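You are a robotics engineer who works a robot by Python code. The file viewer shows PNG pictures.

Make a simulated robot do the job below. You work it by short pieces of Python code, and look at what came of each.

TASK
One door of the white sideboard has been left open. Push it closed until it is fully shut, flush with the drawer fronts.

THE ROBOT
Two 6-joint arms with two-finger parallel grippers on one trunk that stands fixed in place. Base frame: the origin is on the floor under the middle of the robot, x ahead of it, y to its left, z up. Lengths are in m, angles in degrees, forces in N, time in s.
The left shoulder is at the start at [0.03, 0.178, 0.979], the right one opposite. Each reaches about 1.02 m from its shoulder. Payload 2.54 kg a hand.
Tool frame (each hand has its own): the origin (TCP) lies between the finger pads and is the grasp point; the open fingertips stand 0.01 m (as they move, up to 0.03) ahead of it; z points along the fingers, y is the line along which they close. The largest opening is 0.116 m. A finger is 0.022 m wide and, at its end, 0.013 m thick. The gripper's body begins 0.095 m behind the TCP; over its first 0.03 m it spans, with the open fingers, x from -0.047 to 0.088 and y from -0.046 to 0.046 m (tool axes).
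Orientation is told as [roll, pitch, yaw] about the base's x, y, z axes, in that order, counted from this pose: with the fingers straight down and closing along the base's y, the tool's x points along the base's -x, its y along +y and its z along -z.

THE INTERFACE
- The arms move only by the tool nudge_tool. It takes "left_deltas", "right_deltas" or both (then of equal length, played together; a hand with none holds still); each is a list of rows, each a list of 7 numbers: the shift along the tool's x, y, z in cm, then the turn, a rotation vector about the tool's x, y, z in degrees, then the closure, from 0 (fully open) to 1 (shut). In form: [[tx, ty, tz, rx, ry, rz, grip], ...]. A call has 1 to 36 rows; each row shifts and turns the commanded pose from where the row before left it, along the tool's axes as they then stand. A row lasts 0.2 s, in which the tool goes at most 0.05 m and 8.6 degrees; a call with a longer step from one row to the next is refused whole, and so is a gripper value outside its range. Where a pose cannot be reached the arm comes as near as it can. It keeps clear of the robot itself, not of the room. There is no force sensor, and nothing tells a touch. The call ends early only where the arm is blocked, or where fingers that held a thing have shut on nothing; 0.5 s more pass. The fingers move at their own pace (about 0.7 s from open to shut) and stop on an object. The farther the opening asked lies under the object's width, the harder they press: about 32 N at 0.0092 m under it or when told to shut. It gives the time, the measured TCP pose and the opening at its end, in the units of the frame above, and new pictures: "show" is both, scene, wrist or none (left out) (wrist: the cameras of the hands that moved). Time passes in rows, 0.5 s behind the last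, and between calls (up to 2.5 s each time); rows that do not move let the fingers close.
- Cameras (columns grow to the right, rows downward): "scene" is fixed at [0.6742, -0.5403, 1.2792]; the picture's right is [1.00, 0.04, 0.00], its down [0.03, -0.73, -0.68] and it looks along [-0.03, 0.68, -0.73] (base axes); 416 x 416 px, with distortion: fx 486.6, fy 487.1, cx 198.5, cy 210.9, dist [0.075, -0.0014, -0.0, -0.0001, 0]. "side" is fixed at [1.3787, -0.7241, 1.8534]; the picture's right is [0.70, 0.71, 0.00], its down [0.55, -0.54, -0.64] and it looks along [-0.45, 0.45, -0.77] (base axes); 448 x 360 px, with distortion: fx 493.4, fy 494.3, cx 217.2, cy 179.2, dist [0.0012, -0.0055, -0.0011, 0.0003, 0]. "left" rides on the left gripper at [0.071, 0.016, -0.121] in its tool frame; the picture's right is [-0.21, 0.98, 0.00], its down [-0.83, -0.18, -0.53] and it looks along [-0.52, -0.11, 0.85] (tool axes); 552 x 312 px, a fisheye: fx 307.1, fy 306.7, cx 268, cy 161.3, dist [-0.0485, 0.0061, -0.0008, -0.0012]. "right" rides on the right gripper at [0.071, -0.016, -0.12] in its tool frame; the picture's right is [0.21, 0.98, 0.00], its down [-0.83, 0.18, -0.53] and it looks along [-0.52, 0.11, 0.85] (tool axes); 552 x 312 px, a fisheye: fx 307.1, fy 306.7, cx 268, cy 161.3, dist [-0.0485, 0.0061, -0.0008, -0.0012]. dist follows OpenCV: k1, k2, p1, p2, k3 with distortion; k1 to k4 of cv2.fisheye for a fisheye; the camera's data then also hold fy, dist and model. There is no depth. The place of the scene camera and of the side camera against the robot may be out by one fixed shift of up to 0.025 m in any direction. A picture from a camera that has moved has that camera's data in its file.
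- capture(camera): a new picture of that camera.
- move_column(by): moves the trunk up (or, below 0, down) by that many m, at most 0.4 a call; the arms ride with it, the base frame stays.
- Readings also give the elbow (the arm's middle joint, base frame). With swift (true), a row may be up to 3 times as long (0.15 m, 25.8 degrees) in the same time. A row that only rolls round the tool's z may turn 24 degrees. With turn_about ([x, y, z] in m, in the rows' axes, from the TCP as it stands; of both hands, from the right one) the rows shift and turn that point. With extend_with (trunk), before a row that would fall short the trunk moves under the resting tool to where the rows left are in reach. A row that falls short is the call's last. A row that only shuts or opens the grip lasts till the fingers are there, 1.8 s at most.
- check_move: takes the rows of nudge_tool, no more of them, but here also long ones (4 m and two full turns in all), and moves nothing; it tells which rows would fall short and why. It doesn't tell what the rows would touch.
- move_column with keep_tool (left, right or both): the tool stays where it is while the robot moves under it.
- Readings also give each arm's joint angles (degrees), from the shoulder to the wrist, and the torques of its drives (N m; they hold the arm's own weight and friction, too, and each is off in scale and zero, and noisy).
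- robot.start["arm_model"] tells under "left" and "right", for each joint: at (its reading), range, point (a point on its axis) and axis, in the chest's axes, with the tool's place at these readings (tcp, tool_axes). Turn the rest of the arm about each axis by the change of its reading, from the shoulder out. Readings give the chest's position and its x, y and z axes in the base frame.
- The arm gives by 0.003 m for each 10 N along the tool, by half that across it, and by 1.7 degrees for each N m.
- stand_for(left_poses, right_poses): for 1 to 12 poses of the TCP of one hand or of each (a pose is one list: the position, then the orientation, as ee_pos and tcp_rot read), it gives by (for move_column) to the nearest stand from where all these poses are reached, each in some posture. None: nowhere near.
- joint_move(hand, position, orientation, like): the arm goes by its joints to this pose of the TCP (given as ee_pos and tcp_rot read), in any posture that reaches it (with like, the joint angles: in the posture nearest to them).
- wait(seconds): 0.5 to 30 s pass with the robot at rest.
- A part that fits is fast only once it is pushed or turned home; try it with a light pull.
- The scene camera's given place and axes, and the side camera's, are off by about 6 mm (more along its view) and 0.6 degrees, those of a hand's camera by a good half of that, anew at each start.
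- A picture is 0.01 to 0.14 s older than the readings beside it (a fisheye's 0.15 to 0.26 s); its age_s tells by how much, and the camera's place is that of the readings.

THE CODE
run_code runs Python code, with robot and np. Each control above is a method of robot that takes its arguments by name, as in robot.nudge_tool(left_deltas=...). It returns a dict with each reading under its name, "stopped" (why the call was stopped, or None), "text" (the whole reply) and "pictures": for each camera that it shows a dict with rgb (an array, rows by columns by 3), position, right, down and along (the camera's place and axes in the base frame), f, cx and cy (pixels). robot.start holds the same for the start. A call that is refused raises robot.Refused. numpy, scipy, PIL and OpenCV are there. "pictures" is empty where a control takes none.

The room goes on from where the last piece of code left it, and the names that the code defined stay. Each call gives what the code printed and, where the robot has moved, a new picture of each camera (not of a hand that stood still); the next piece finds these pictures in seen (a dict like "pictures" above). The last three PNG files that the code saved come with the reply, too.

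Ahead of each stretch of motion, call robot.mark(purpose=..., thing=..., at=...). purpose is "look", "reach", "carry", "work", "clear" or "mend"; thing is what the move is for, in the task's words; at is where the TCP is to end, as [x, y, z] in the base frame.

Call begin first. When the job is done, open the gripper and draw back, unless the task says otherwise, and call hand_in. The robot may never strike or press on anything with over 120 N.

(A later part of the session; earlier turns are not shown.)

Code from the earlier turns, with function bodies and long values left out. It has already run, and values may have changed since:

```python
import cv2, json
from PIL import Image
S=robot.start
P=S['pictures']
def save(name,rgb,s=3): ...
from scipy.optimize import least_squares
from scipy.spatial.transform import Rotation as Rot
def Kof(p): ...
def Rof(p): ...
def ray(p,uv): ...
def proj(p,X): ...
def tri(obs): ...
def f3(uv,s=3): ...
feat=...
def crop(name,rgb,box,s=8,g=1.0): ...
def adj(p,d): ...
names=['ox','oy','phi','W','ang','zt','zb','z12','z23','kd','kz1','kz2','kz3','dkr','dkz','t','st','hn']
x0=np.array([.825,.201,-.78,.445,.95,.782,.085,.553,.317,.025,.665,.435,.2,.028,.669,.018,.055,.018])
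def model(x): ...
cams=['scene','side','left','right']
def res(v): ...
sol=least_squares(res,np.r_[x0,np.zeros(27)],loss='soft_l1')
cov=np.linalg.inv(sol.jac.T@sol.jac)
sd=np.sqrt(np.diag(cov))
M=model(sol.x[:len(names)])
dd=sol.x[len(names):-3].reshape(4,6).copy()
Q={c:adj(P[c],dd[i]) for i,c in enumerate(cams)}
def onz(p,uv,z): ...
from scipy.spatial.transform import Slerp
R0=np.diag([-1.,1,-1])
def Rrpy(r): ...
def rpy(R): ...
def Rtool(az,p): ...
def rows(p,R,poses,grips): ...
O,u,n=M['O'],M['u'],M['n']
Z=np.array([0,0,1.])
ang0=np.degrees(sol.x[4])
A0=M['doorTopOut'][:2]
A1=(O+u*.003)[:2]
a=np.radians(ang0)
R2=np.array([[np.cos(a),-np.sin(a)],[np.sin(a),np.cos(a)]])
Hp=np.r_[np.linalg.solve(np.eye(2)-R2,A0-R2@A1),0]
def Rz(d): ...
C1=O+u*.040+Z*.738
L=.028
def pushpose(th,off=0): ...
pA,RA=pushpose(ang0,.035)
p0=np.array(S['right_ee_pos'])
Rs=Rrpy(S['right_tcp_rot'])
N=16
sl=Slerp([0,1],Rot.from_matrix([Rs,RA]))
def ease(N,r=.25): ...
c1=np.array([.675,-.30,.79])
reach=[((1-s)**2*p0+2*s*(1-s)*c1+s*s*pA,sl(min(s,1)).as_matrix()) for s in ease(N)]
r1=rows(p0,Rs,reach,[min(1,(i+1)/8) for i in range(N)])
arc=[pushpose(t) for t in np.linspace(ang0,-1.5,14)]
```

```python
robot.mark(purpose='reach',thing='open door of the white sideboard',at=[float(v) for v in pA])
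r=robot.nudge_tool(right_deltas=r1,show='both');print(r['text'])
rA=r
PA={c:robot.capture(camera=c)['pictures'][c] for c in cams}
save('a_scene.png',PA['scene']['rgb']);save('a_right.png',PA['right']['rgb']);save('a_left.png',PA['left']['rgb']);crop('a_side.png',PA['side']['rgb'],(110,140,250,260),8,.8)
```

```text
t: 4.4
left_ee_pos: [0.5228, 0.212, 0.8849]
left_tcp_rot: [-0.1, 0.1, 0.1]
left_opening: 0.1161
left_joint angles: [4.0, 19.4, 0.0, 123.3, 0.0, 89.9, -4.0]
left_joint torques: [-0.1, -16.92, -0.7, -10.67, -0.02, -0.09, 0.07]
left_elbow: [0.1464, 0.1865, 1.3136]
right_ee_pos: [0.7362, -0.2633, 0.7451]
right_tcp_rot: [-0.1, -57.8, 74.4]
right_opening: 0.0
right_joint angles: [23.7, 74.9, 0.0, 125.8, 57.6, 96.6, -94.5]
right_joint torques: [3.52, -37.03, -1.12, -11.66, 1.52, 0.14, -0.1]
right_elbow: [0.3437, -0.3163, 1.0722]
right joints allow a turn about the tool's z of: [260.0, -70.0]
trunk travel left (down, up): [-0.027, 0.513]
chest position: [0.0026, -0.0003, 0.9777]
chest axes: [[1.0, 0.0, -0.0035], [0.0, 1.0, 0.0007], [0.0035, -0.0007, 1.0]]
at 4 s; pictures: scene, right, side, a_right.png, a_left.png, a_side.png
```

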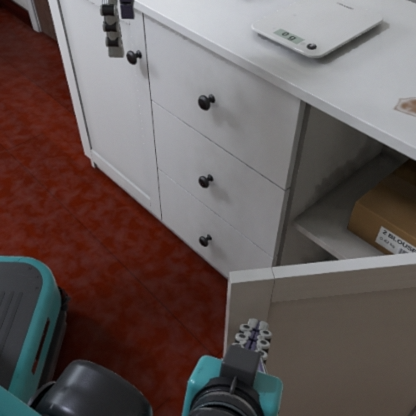

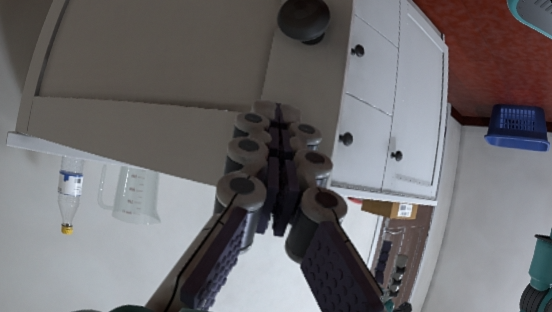

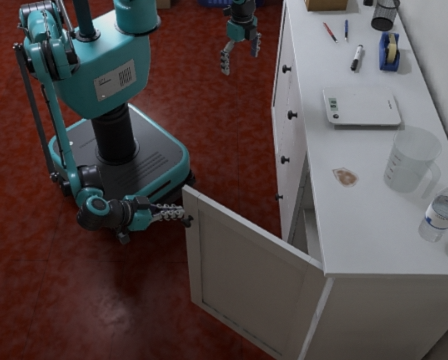

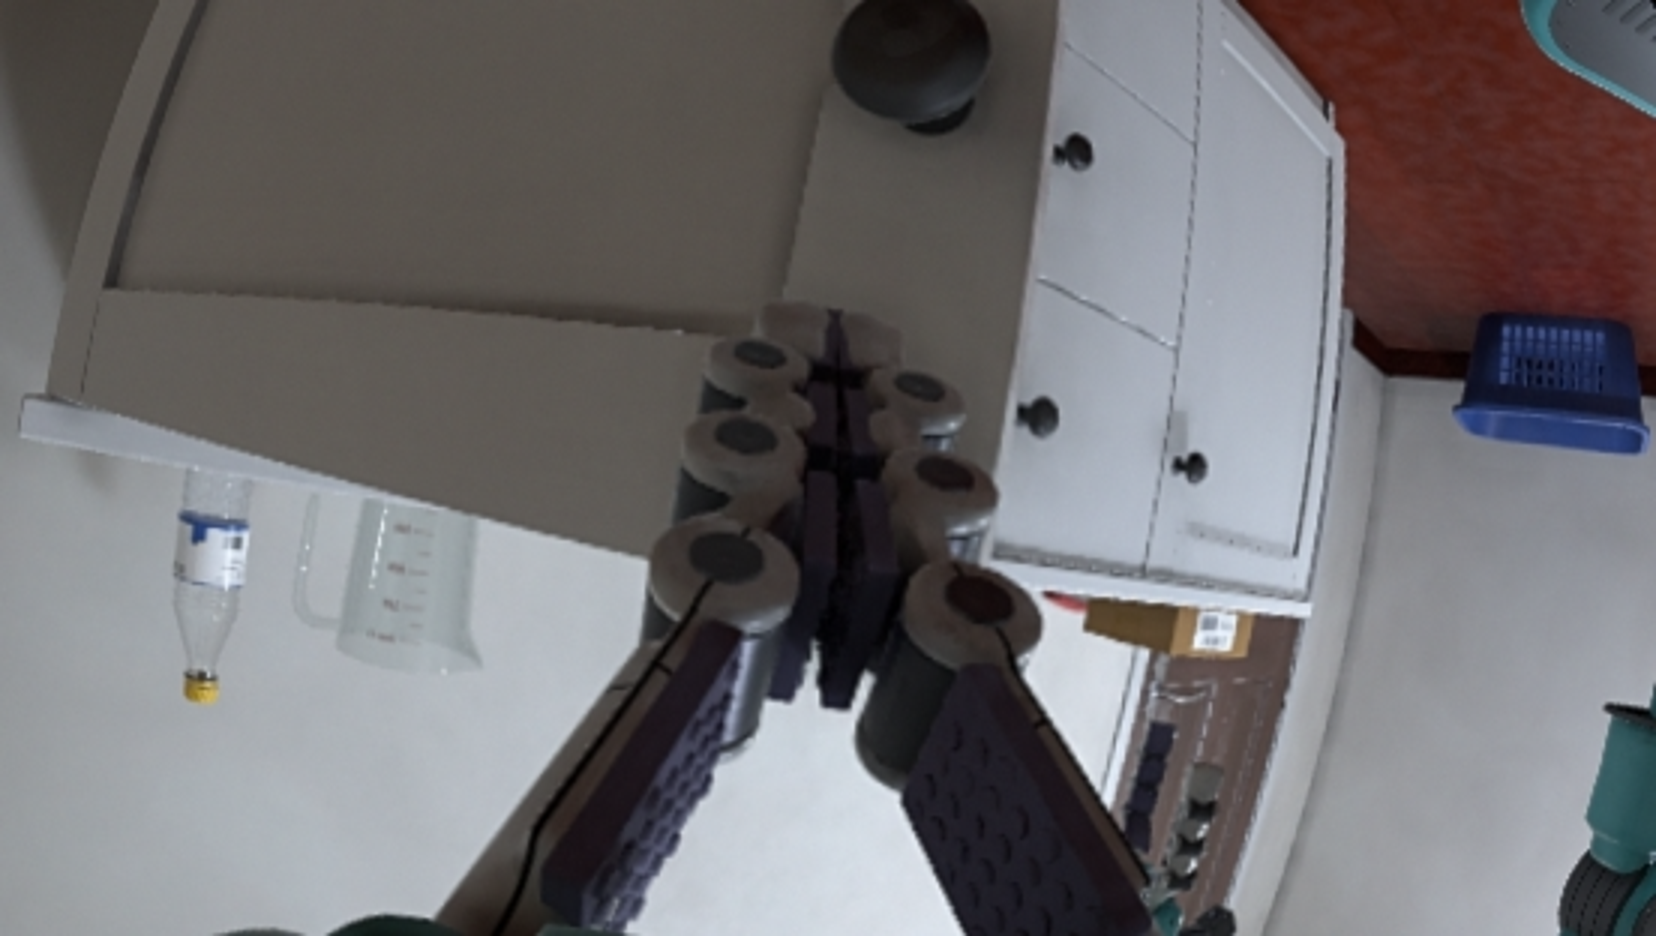

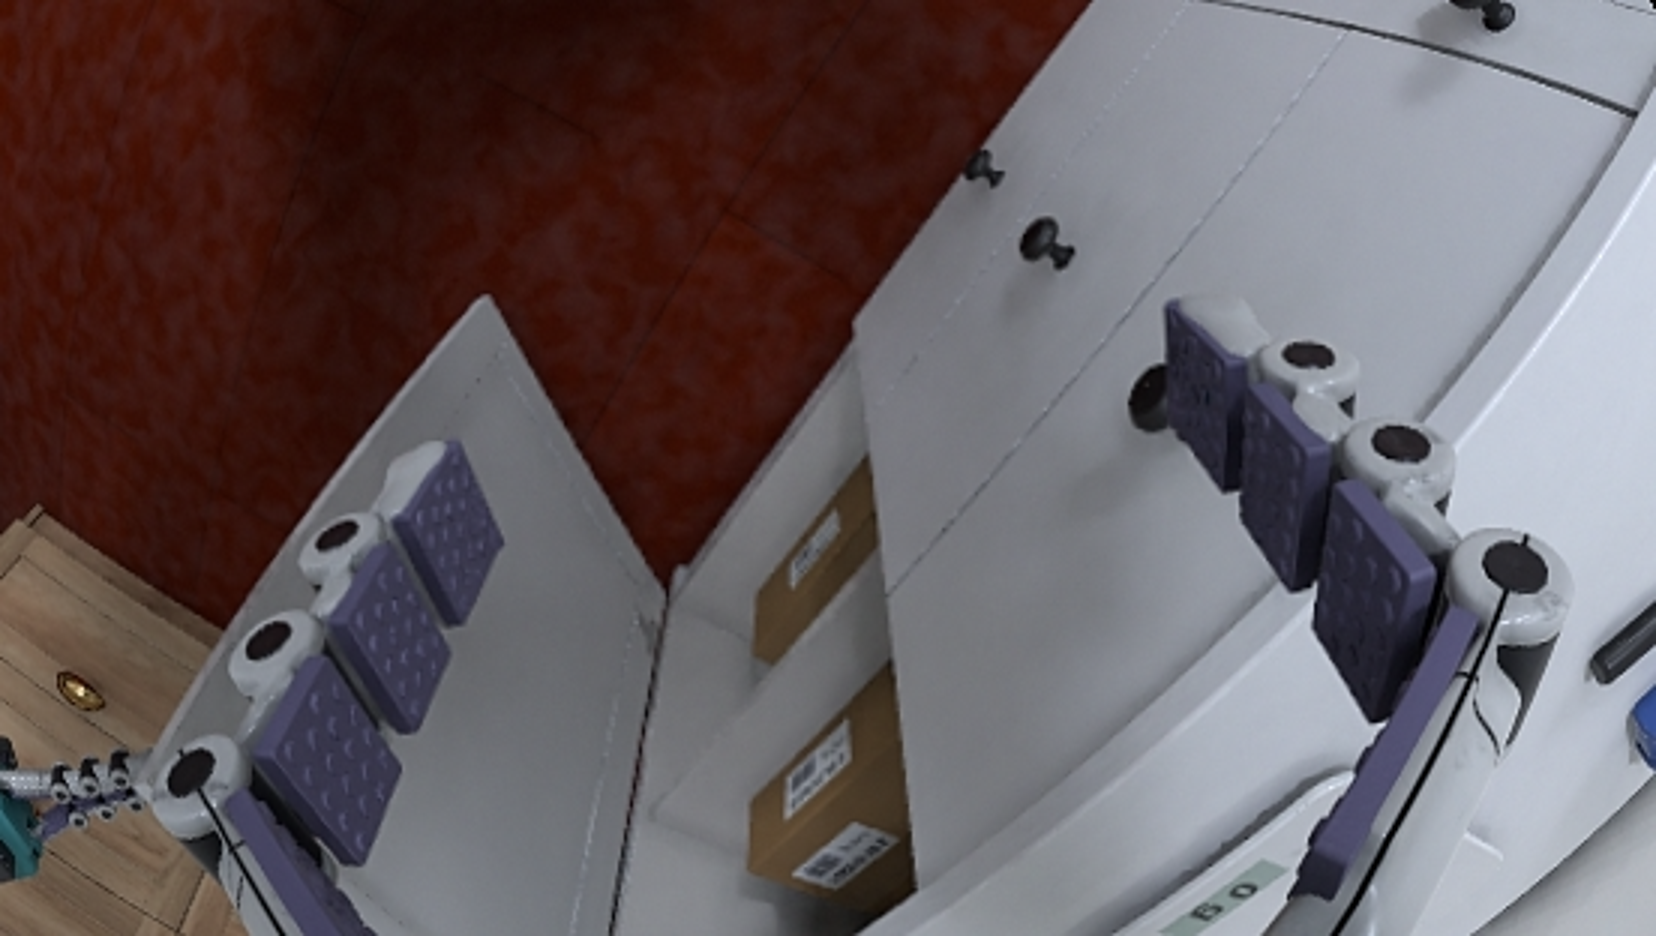

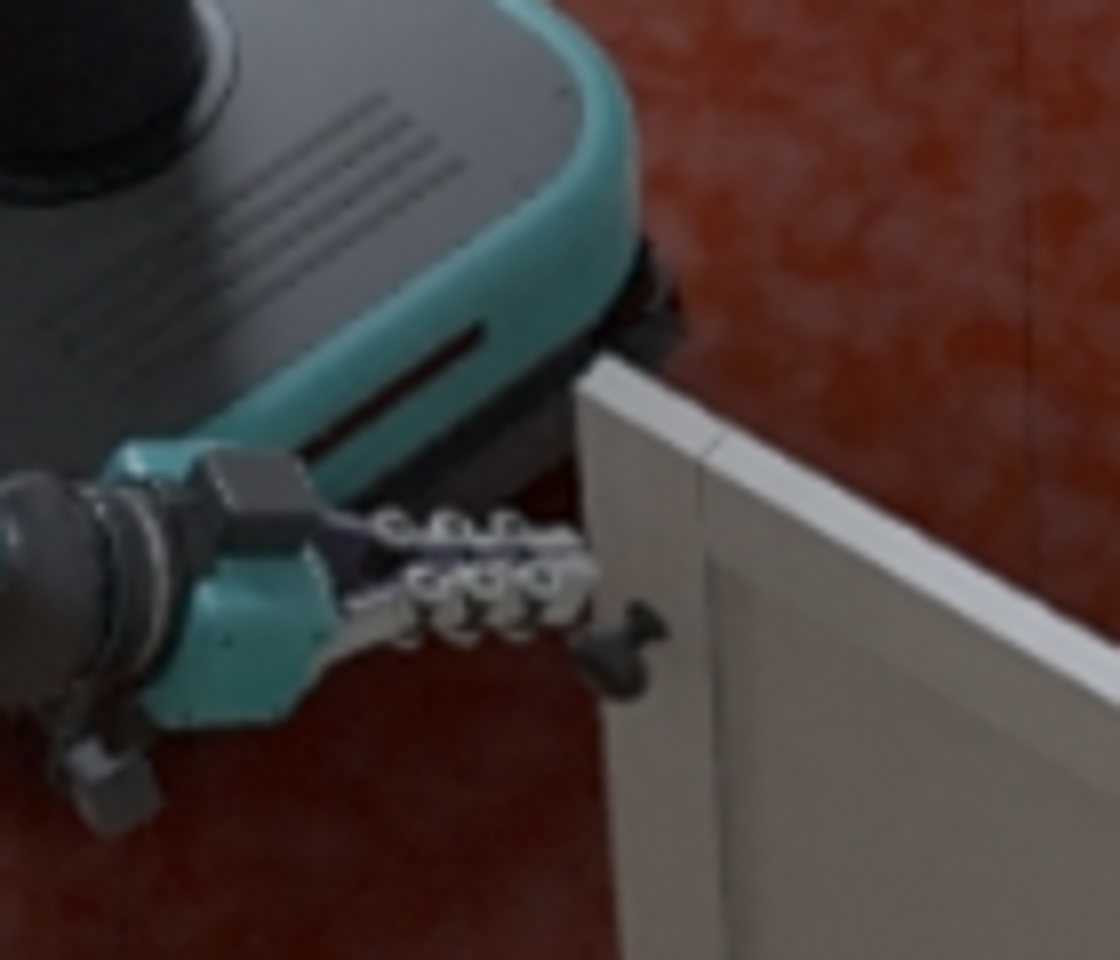

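```python
pm=np.array(rA['right_ee_pos']);Rm=Rrpy(rA['right_tcp_rot'])
o,d=ray(PA['right'],f3((835,311)));ot=Rm.T@(o-pm);dt=Rm.T@d
print('tip',ot+dt*(.011-ot[0])/dt[0])
X,e=tri([(Q['scene'],(258,319.5)),(Q['side'],(110+582/8-.5,140+548/8-.5))]);print(Rm.T@(X-pm),e)
for k,uv in dict(doorKnob=(911,52),k1=(1041,415),k2=(1077,151),kL=(1196,467),dr12L=(1176,348),dr23L=(1195,143),seam2Out=(82,398)).items():
    print(k,((proj(PA['right'],M[k])[0]+.5)*3).round(),uv)
# pushing arc, to 2 degrees short of the modelled shut position
rad=np.linalg.norm((C1-Hp)[:2]);thE=2.0
tot=.035+np.radians(ang0-thE)*rad
push=[]
for s in ease(28,.25):
    l=s*tot
    push.append(pushpose(ang0,.035-l) if l<.035 else pushpose(ang0-np.degrees((l-.035)/rad)))
r2=rows(pA,RA,push,[1]*len(push))
print(np.round(r2,2));print(robot.check_move(right_deltas=r2)['text'])
```

```text
tip [0.011      0.00344857 0.0325365 ]
[-0.01839718  0.00766679  0.01764589] [0.0001, 0.0001]
doorKnob [924.  95.] (911, 52)
k1 [1044.  427.] (1041, 415)
k2 [1080.  162.] (1077, 151)
kL [1192.  479.] (1196, 467)
dr12L [1175.  358.] (1176, 348)
dr23L [1194.  152.] (1195, 143)
seam2Out [ 75. 419.] (82, 398)
[[-0.07  0.06  0.11  0.    0.    0.    1.  ]
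 [-0.21  0.18  0.33  0.    0.    0.    1.  ]
 [-0.35  0.3   0.56  0.    0.    0.    1.  ]
 [-0.49  0.42  0.78  0.    0.    0.    1.  ]
 [-0.62  0.54  1.    0.06  0.    0.04  1.  ]
 [-0.76  0.72  1.22  0.99  0.    0.62  1.  ]
 [-0.91  0.81  1.46  1.17 -0.    0.73  1.  ]
 [-0.99  0.83  1.58  1.26  0.    0.79  1.  ]
 [-1.    0.79  1.6   1.26 -0.    0.79  1.  ]
 [-1.01  0.75  1.61  1.26  0.    0.79  1.  ]
 [-1.01  0.71  1.62  1.26 -0.    0.79  1.  ]
 [-1.02  0.67  1.63  1.26 -0.    0.79  1.  ]
 [-1.03  0.63  1.64  1.26  0.    0.79  1.  ]
 [-1.03  0.59  1.65  1.26 -0.    0.79  1.  ]
 [-1.04  0.55  1.66  1.26  0.    0.79  1.  ]
 [-1.04  0.51  1.67  1.26 -0.    0.79  1.  ]
 [-1.05  0.47  1.68  1.26  0.    0.79  1.  ]
 [-1.05  0.42  1.68  1.26 -0.    0.79  1.  ]
 [-1.06  0.38  1.69  1.26  0.    0.79  1.  ]
 [-1.06  0.34  1.7   1.26 -0.    0.79  1.  ]
 [-1.06  0.3   1.7   1.26 -0.    0.79  1.  ]
 [-0.99  0.24  1.58  1.17  0.    0.73  1.  ]
 [-0.84  0.18  1.34  0.99  0.    0.62  1.  ]
 [-0.69  0.13  1.1   0.81 -0.    0.51  1.  ]
 [-0.53  0.09  0.85  0.63  0.    0.39  1.  ]
 [-0.38  0.06  0.61  0.45 -0.    0.28  1.  ]
 [-0.23  0.03  0.37  0.27  0.    0.17  1.  ]
 [-0.08  0.01  0.12  0.09  0.    0.06  1.  ]]
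every row is in reach
at 4 s; pictures: scene, side
```

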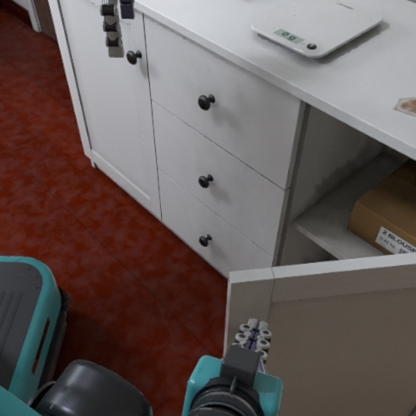

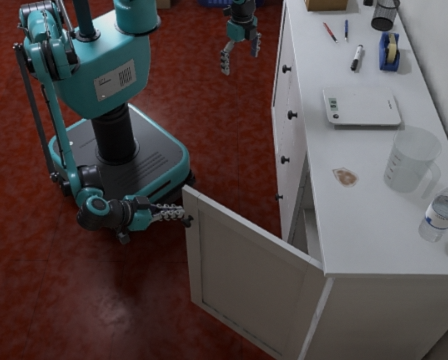

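```python
pB,RB=push[-1]
robot.mark(purpose='work',thing='open door of the white sideboard',at=[float(v) for v in pB])
rB=robot.nudge_tool(right_deltas=r2);print(rB['text']);print(pB,rpy(RB))
PB={c:robot.capture(camera=c)['pictures'][c] for c in cams}
save('b_scene.png',PB['scene']['rgb']);save('b_right.png',PB['right']['rgb']);save('b_left.png',PB['left']['rgb'])
```

```text
t: 11.1
left_ee_pos: [0.5229, 0.2135, 0.8846]
left_tcp_rot: [-0.1, 0.1, 0.1]
left_opening: 0.1161
left_joint angles: [4.0, 19.4, 0.0, 123.3, 0.0, 89.9, -4.0]
left_joint torques: [0.55, -16.68, -0.3, -10.62, -0.01, -0.04, 0.05]
left_elbow: [0.1464, 0.1865, 1.3136]
right_ee_pos: [0.8201, 0.1388, 0.7448]
right_tcp_rot: [0.3, -57.8, 45.7]
right_opening: 0.0
right_joint angles: [-14.6, 68.9, 0.0, 134.0, 39.8, 43.6, -49.0]
right_joint torques: [3.73, -36.82, -0.83, -11.56, 0.76, -0.6, -0.18]
right_elbow: [0.3486, -0.0956, 1.1063]
right joints allow a turn about the tool's z of: [220.0, -120.0]
trunk travel left (down, up): [-0.027, 0.513]
chest position: [0.0045, 0.001, 0.9774]
chest axes: [[1.0, 0.0, -0.0036], [0.0, 1.0, -0.0007], [0.0036, 0.0007, 1.0]]
[0.82155421 0.14005149 0.74350921] [ 3.18055468e-15 -5.80000000e+01  4.58000000e+01]
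at 11 s; pictures: scene, right, side, b_scene.png, b_right.png, b_left.png
```

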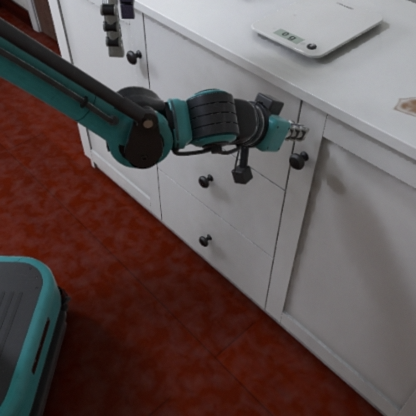

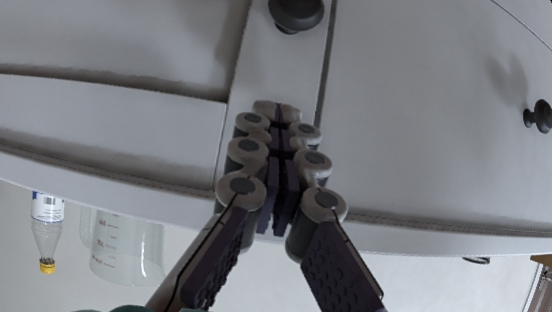

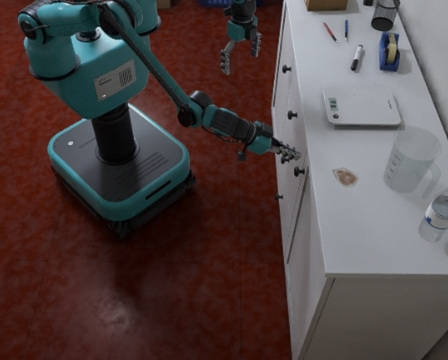

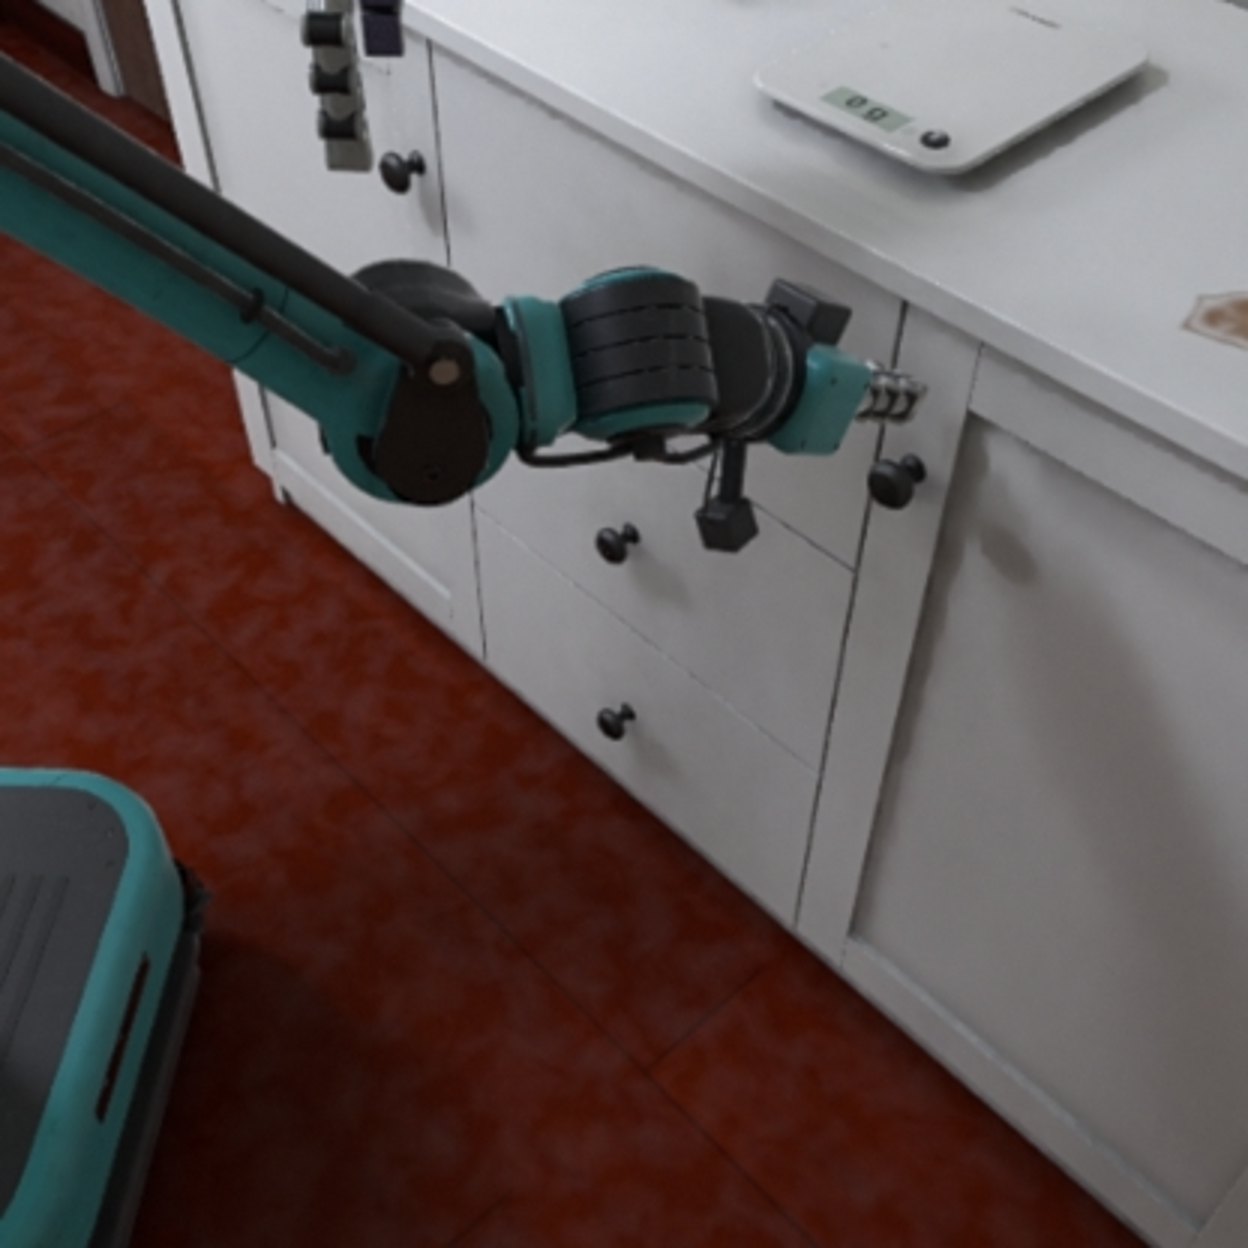

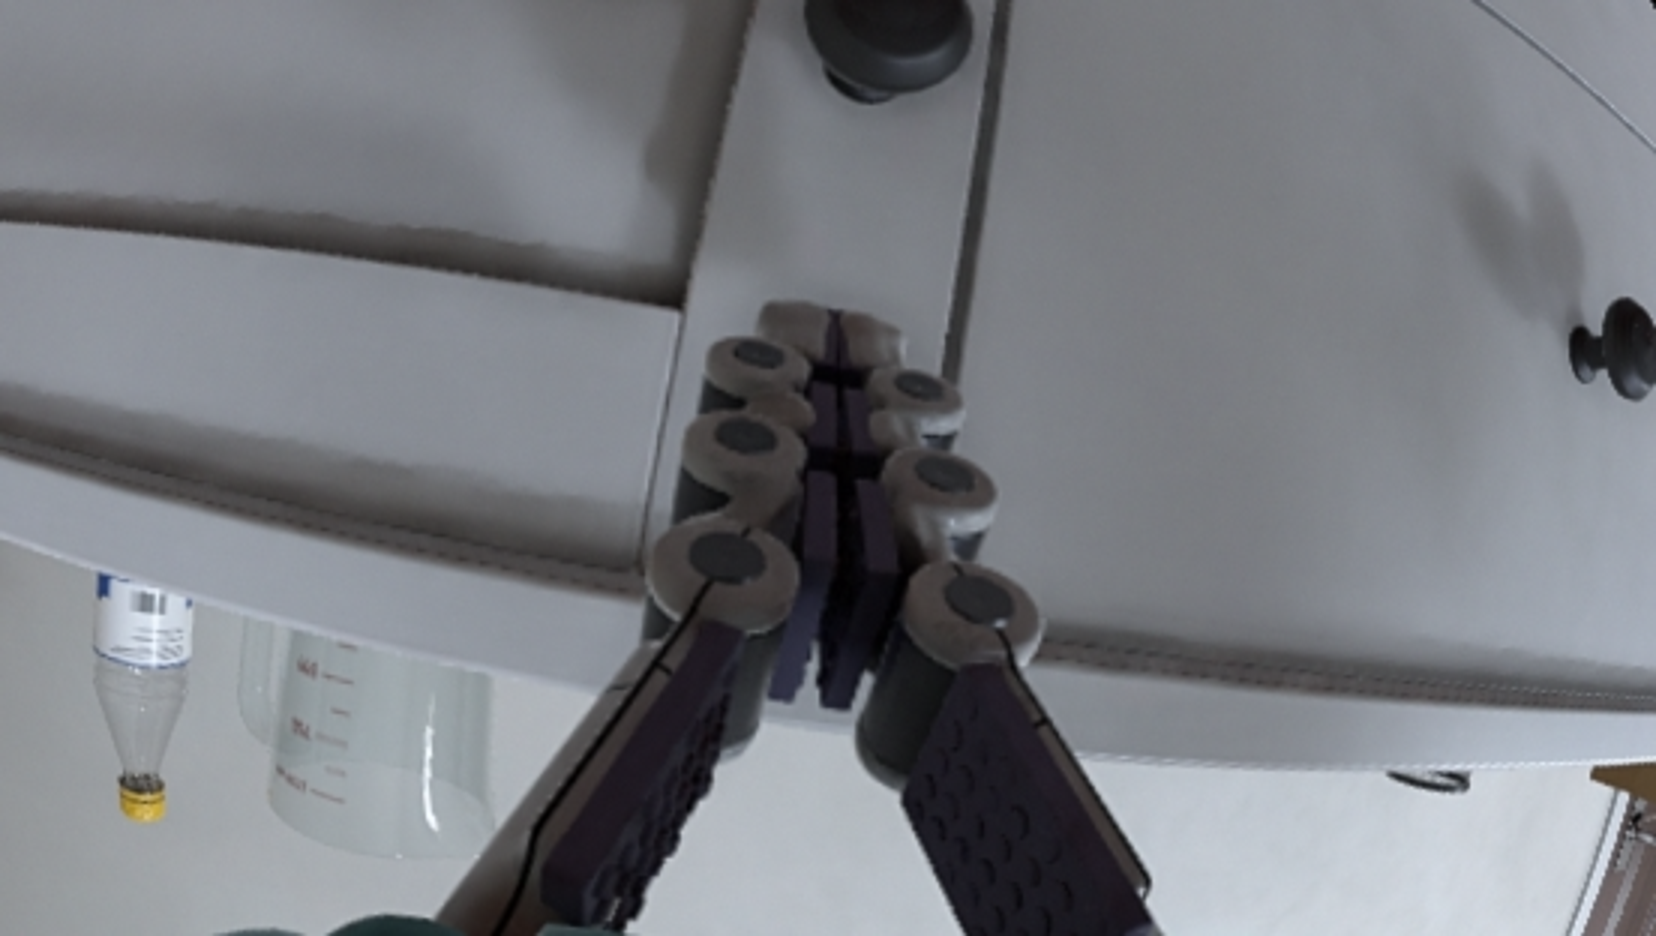

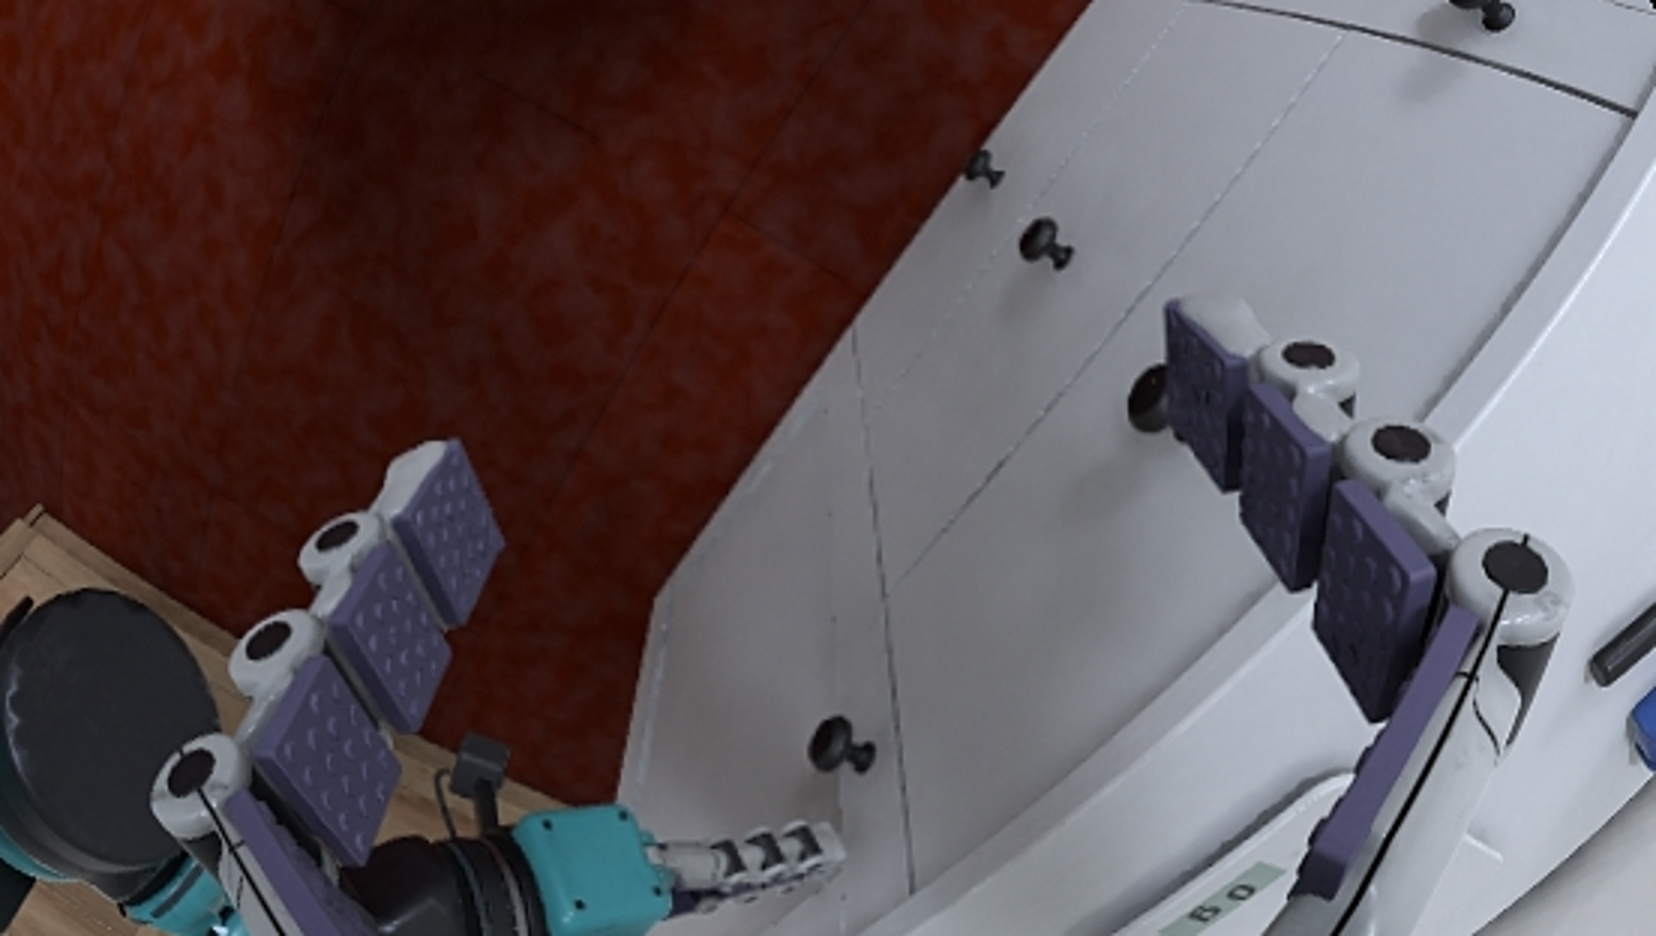

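```python
from scipy.ndimage import map_coordinates
def edge_profile(p,rgb,us,z):
    g=np.asarray(rgb)[...,1].astype(float);out=[]
    ds=np.linspace(-.02,.02,161)
    for a in us:
        X=O+u*a+Z*z+np.outer(ds,n);uv=proj(p,X)
        v=map_coordinates(g,[uv[:,1],uv[:,0]],order=1)
        mid=(v[:25].mean()+v[-25:].mean())/2;i=np.argmax(v>mid)
        out.append(ds[i])
    return np.array(out)
def flush(PP):
    for c in ['scene','left']:
        ud=np.linspace(-.15,-.015,28);uo=np.linspace(.02,.30,50)
        ed=edge_profile(Q[c],PP[c]['rgb'],ud,.0842);eo=edge_profile(Q[c],PP[c]['rgb'],uo,.0842)
        a=np.polyfit(ud,ed,1);b=np.polyfit(uo,eo,1)
        print(c,'door proud by mm',round((a[1]-b[1])*1000,2),'angle deg',round(np.degrees(b[0]-a[0]),2),'scatter mm',(np.std(eo-np.polyval(b,uo))*1000).round(2))
flush(PB)
crop('c1.png',PB['scene']['rgb'],(225,260,315,350),10,.8)
crop('c2.png',PB['scene']['rgb'],(265,85,345,175),10,.8)
crop('c3.png',PB['left']['rgb'],(250,70,330,150),10,.8)
```

```text
scene door proud by mm 0.12 angle deg -0.16 scatter mm 0.36
left door proud by mm -0.34 angle deg 0.01 scatter mm 0.39
at 11 s; pictures: c1.png, c2.png, c3.png
```

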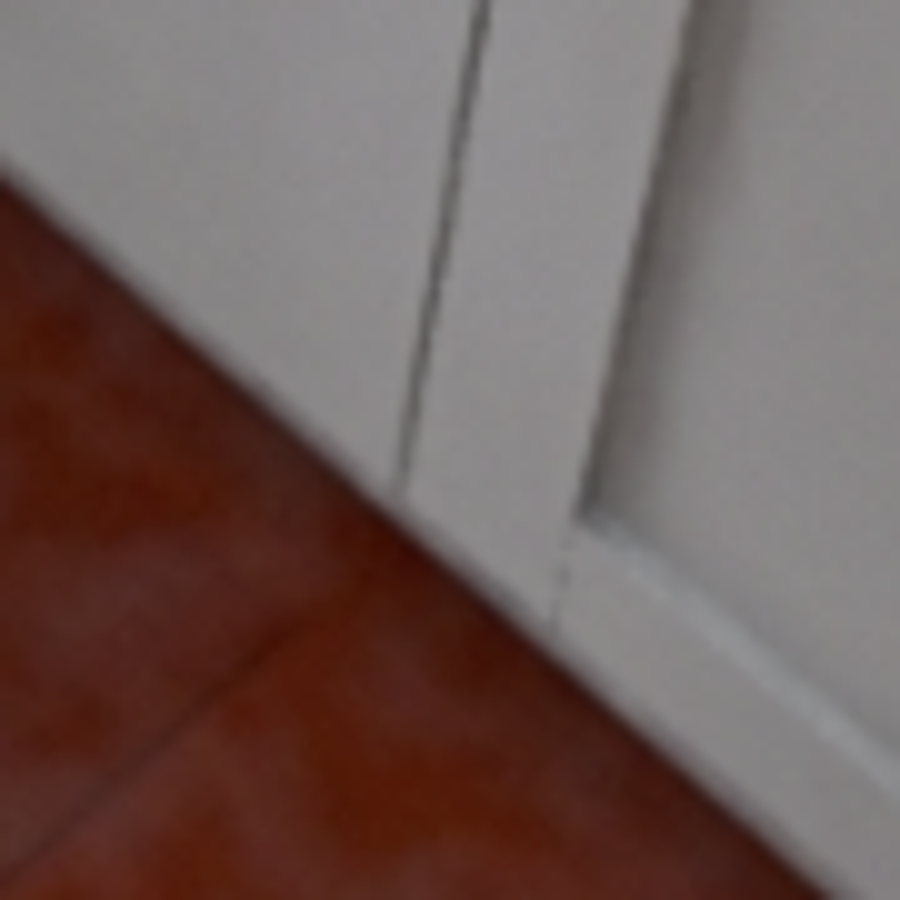

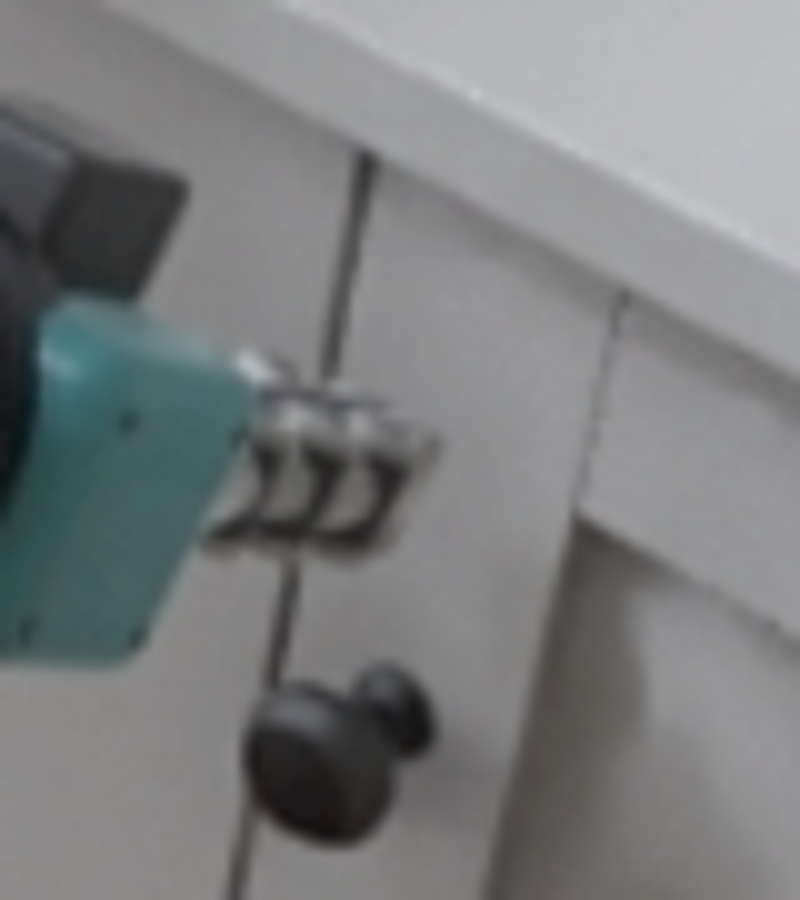

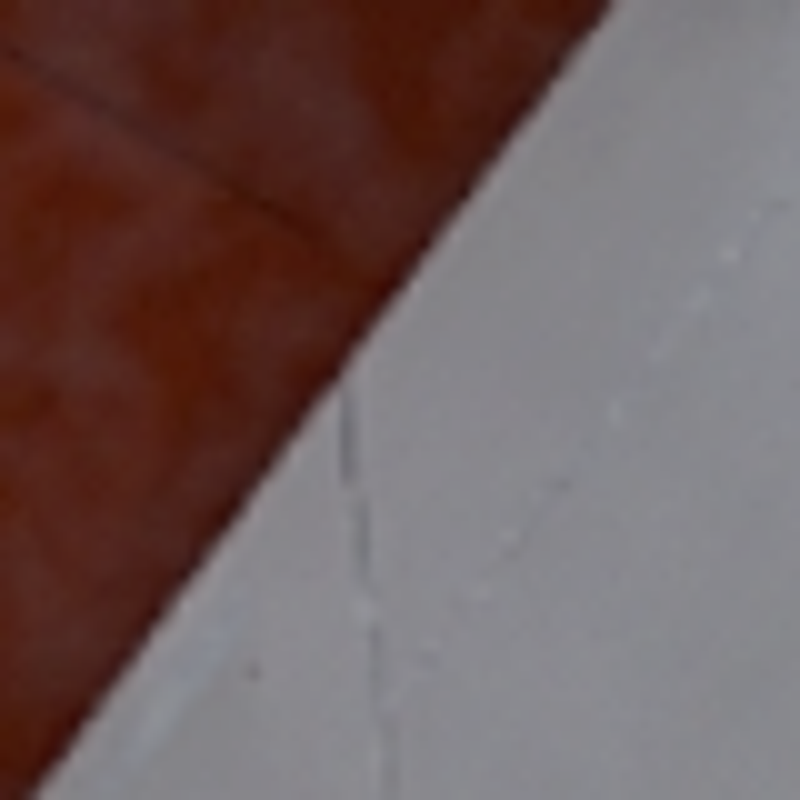

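```python
pC=pB-n*.15+Z*.04
back=[(pB+(pC-pB)*s,RB) for s in ease(9,.3)]
r3=rows(pB,RB,back,[1,1,1,.8,.6,.4,.2,0,0])
ck=robot.check_move(right_deltas=r3)['text'];print(ck)
if 'every row is in reach' in ck:
    robot.mark(purpose='clear',thing='door of the white sideboard',at=[float(v) for v in pC])
    rC=robot.nudge_tool(right_deltas=r3);print(rC['text'])
    PC={c:robot.capture(camera=c)['pictures'][c] for c in cams}
    flush(PC);save('c_scene.png',PC['scene']['rgb']);save('c_left.png',PC['left']['rgb'],2)
```

```text
every row is in reach
t: 13.2
left_ee_pos: [0.5229, 0.2132, 0.8847]
left_tcp_rot: [-0.1, 0.1, 0.1]
left_opening: 0.1161
left_joint angles: [4.0, 19.4, 0.0, 123.3, 0.0, 89.9, -4.0]
left_joint torques: [-0.18, -17.31, -0.63, -10.58, -0.06, -0.07, 0.0]
left_elbow: [0.1464, 0.1865, 1.3136]
right_ee_pos: [0.7138, 0.0322, 0.7855]
right_tcp_rot: [0.0, -58.1, 45.9]
right_opening: 0.1158
right_joint angles: [-6.6, 51.3, 0.0, 149.6, 45.7, 49.0, -57.4]
right_joint torques: [3.78, -30.47, -0.82, -9.8, 0.75, -0.43, -0.12]
right_elbow: [0.304, -0.1464, 1.1985]
right joints allow a turn about the tool's z of: [230.0, -110.0]
trunk travel left (down, up): [-0.027, 0.513]
chest position: [0.0042, 0.0007, 0.9774]
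chest axes: [[1.0, 0.0, -0.0032], [0.0, 1.0, -0.0004], [0.0032, 0.0004, 1.0]]
scene door proud by mm 0.03 angle deg -0.09 scatter mm 0.39
left door proud by mm -0.15 angle deg 0.01 scatter mm 0.28
at 13 s; pictures: scene, right, side, c_scene.png, c_left.png
```

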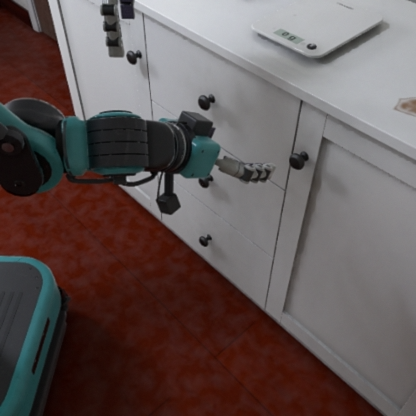

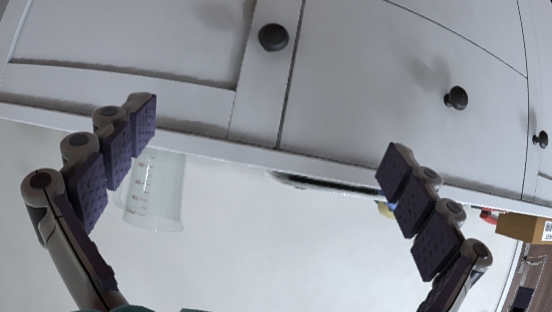

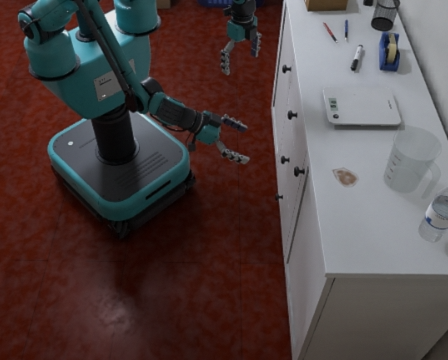

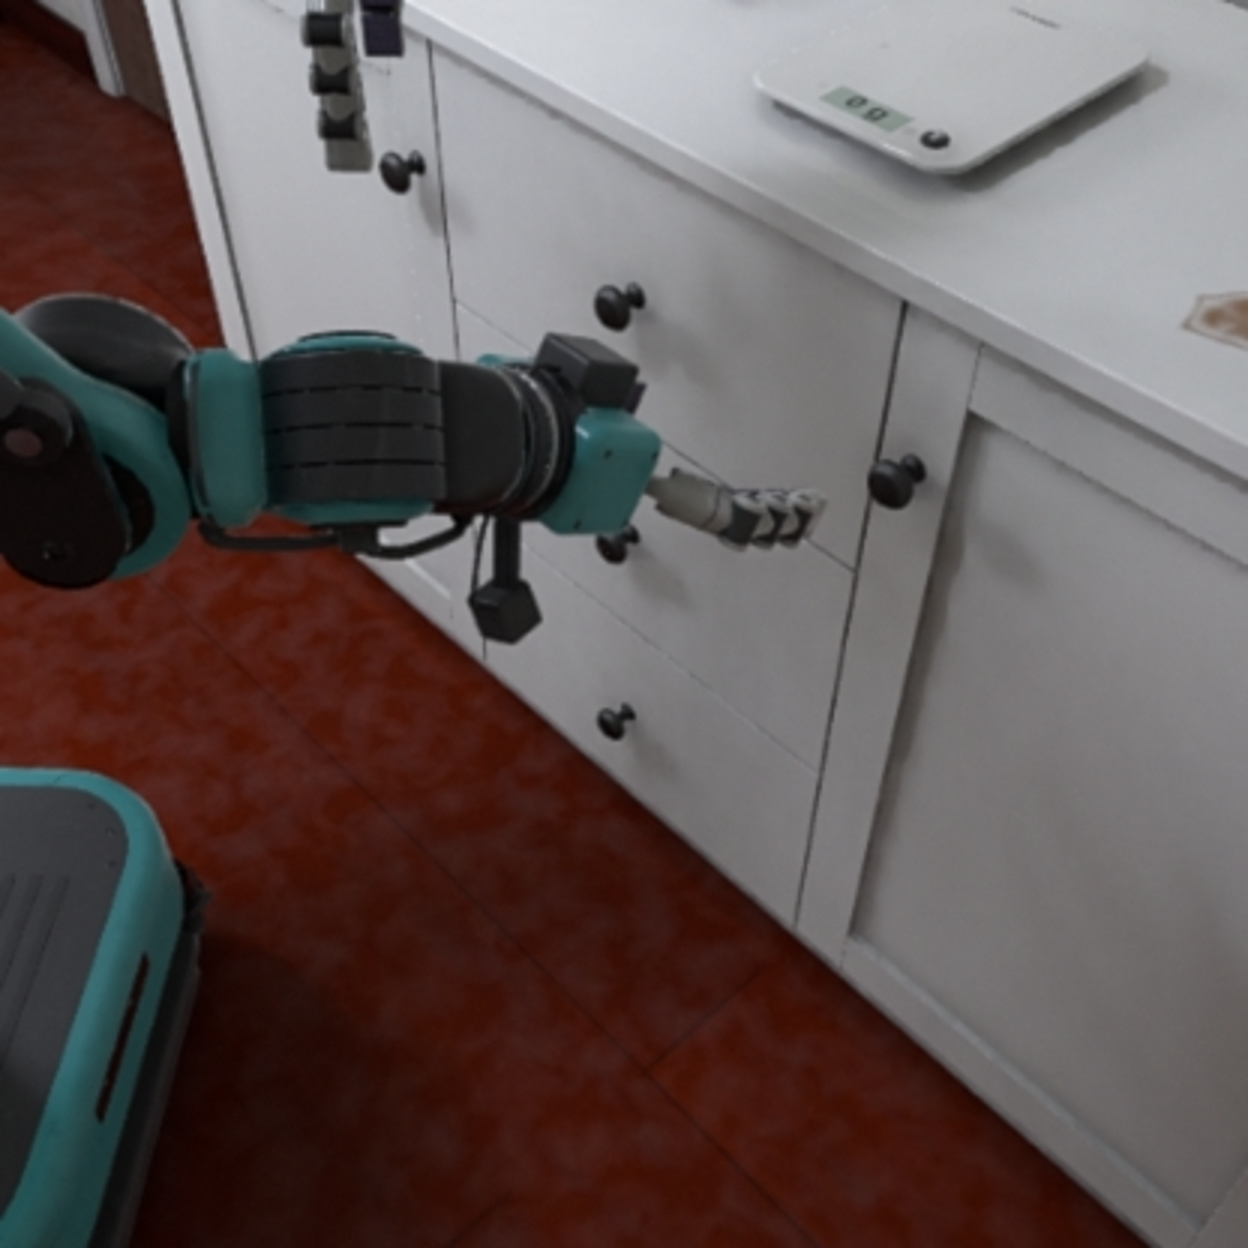

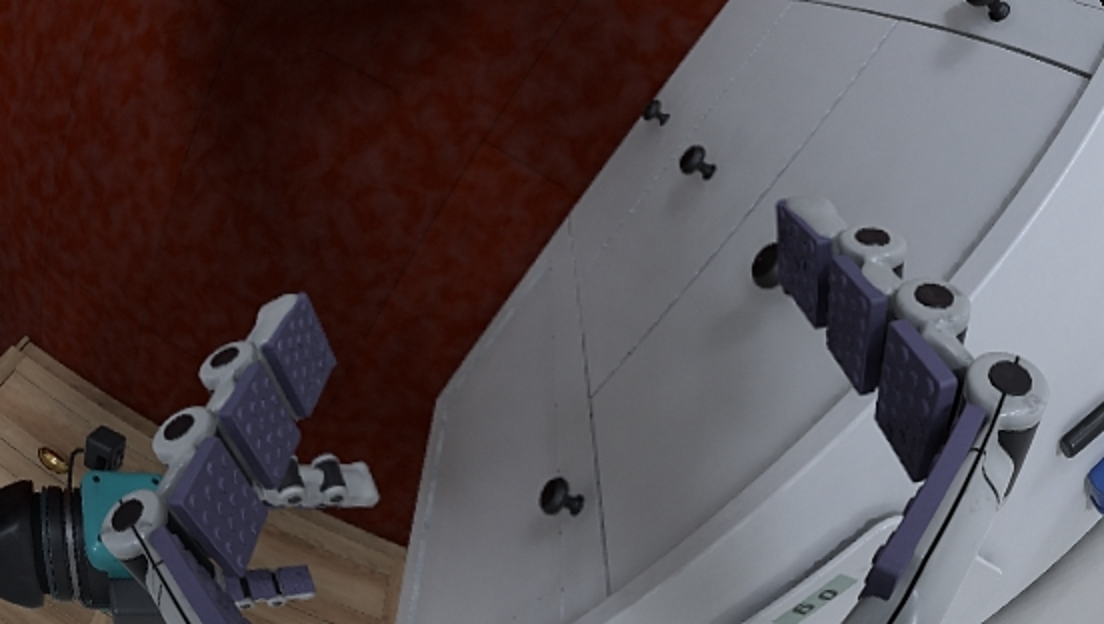

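Request:
hand_in()

```text
Handed in.
```

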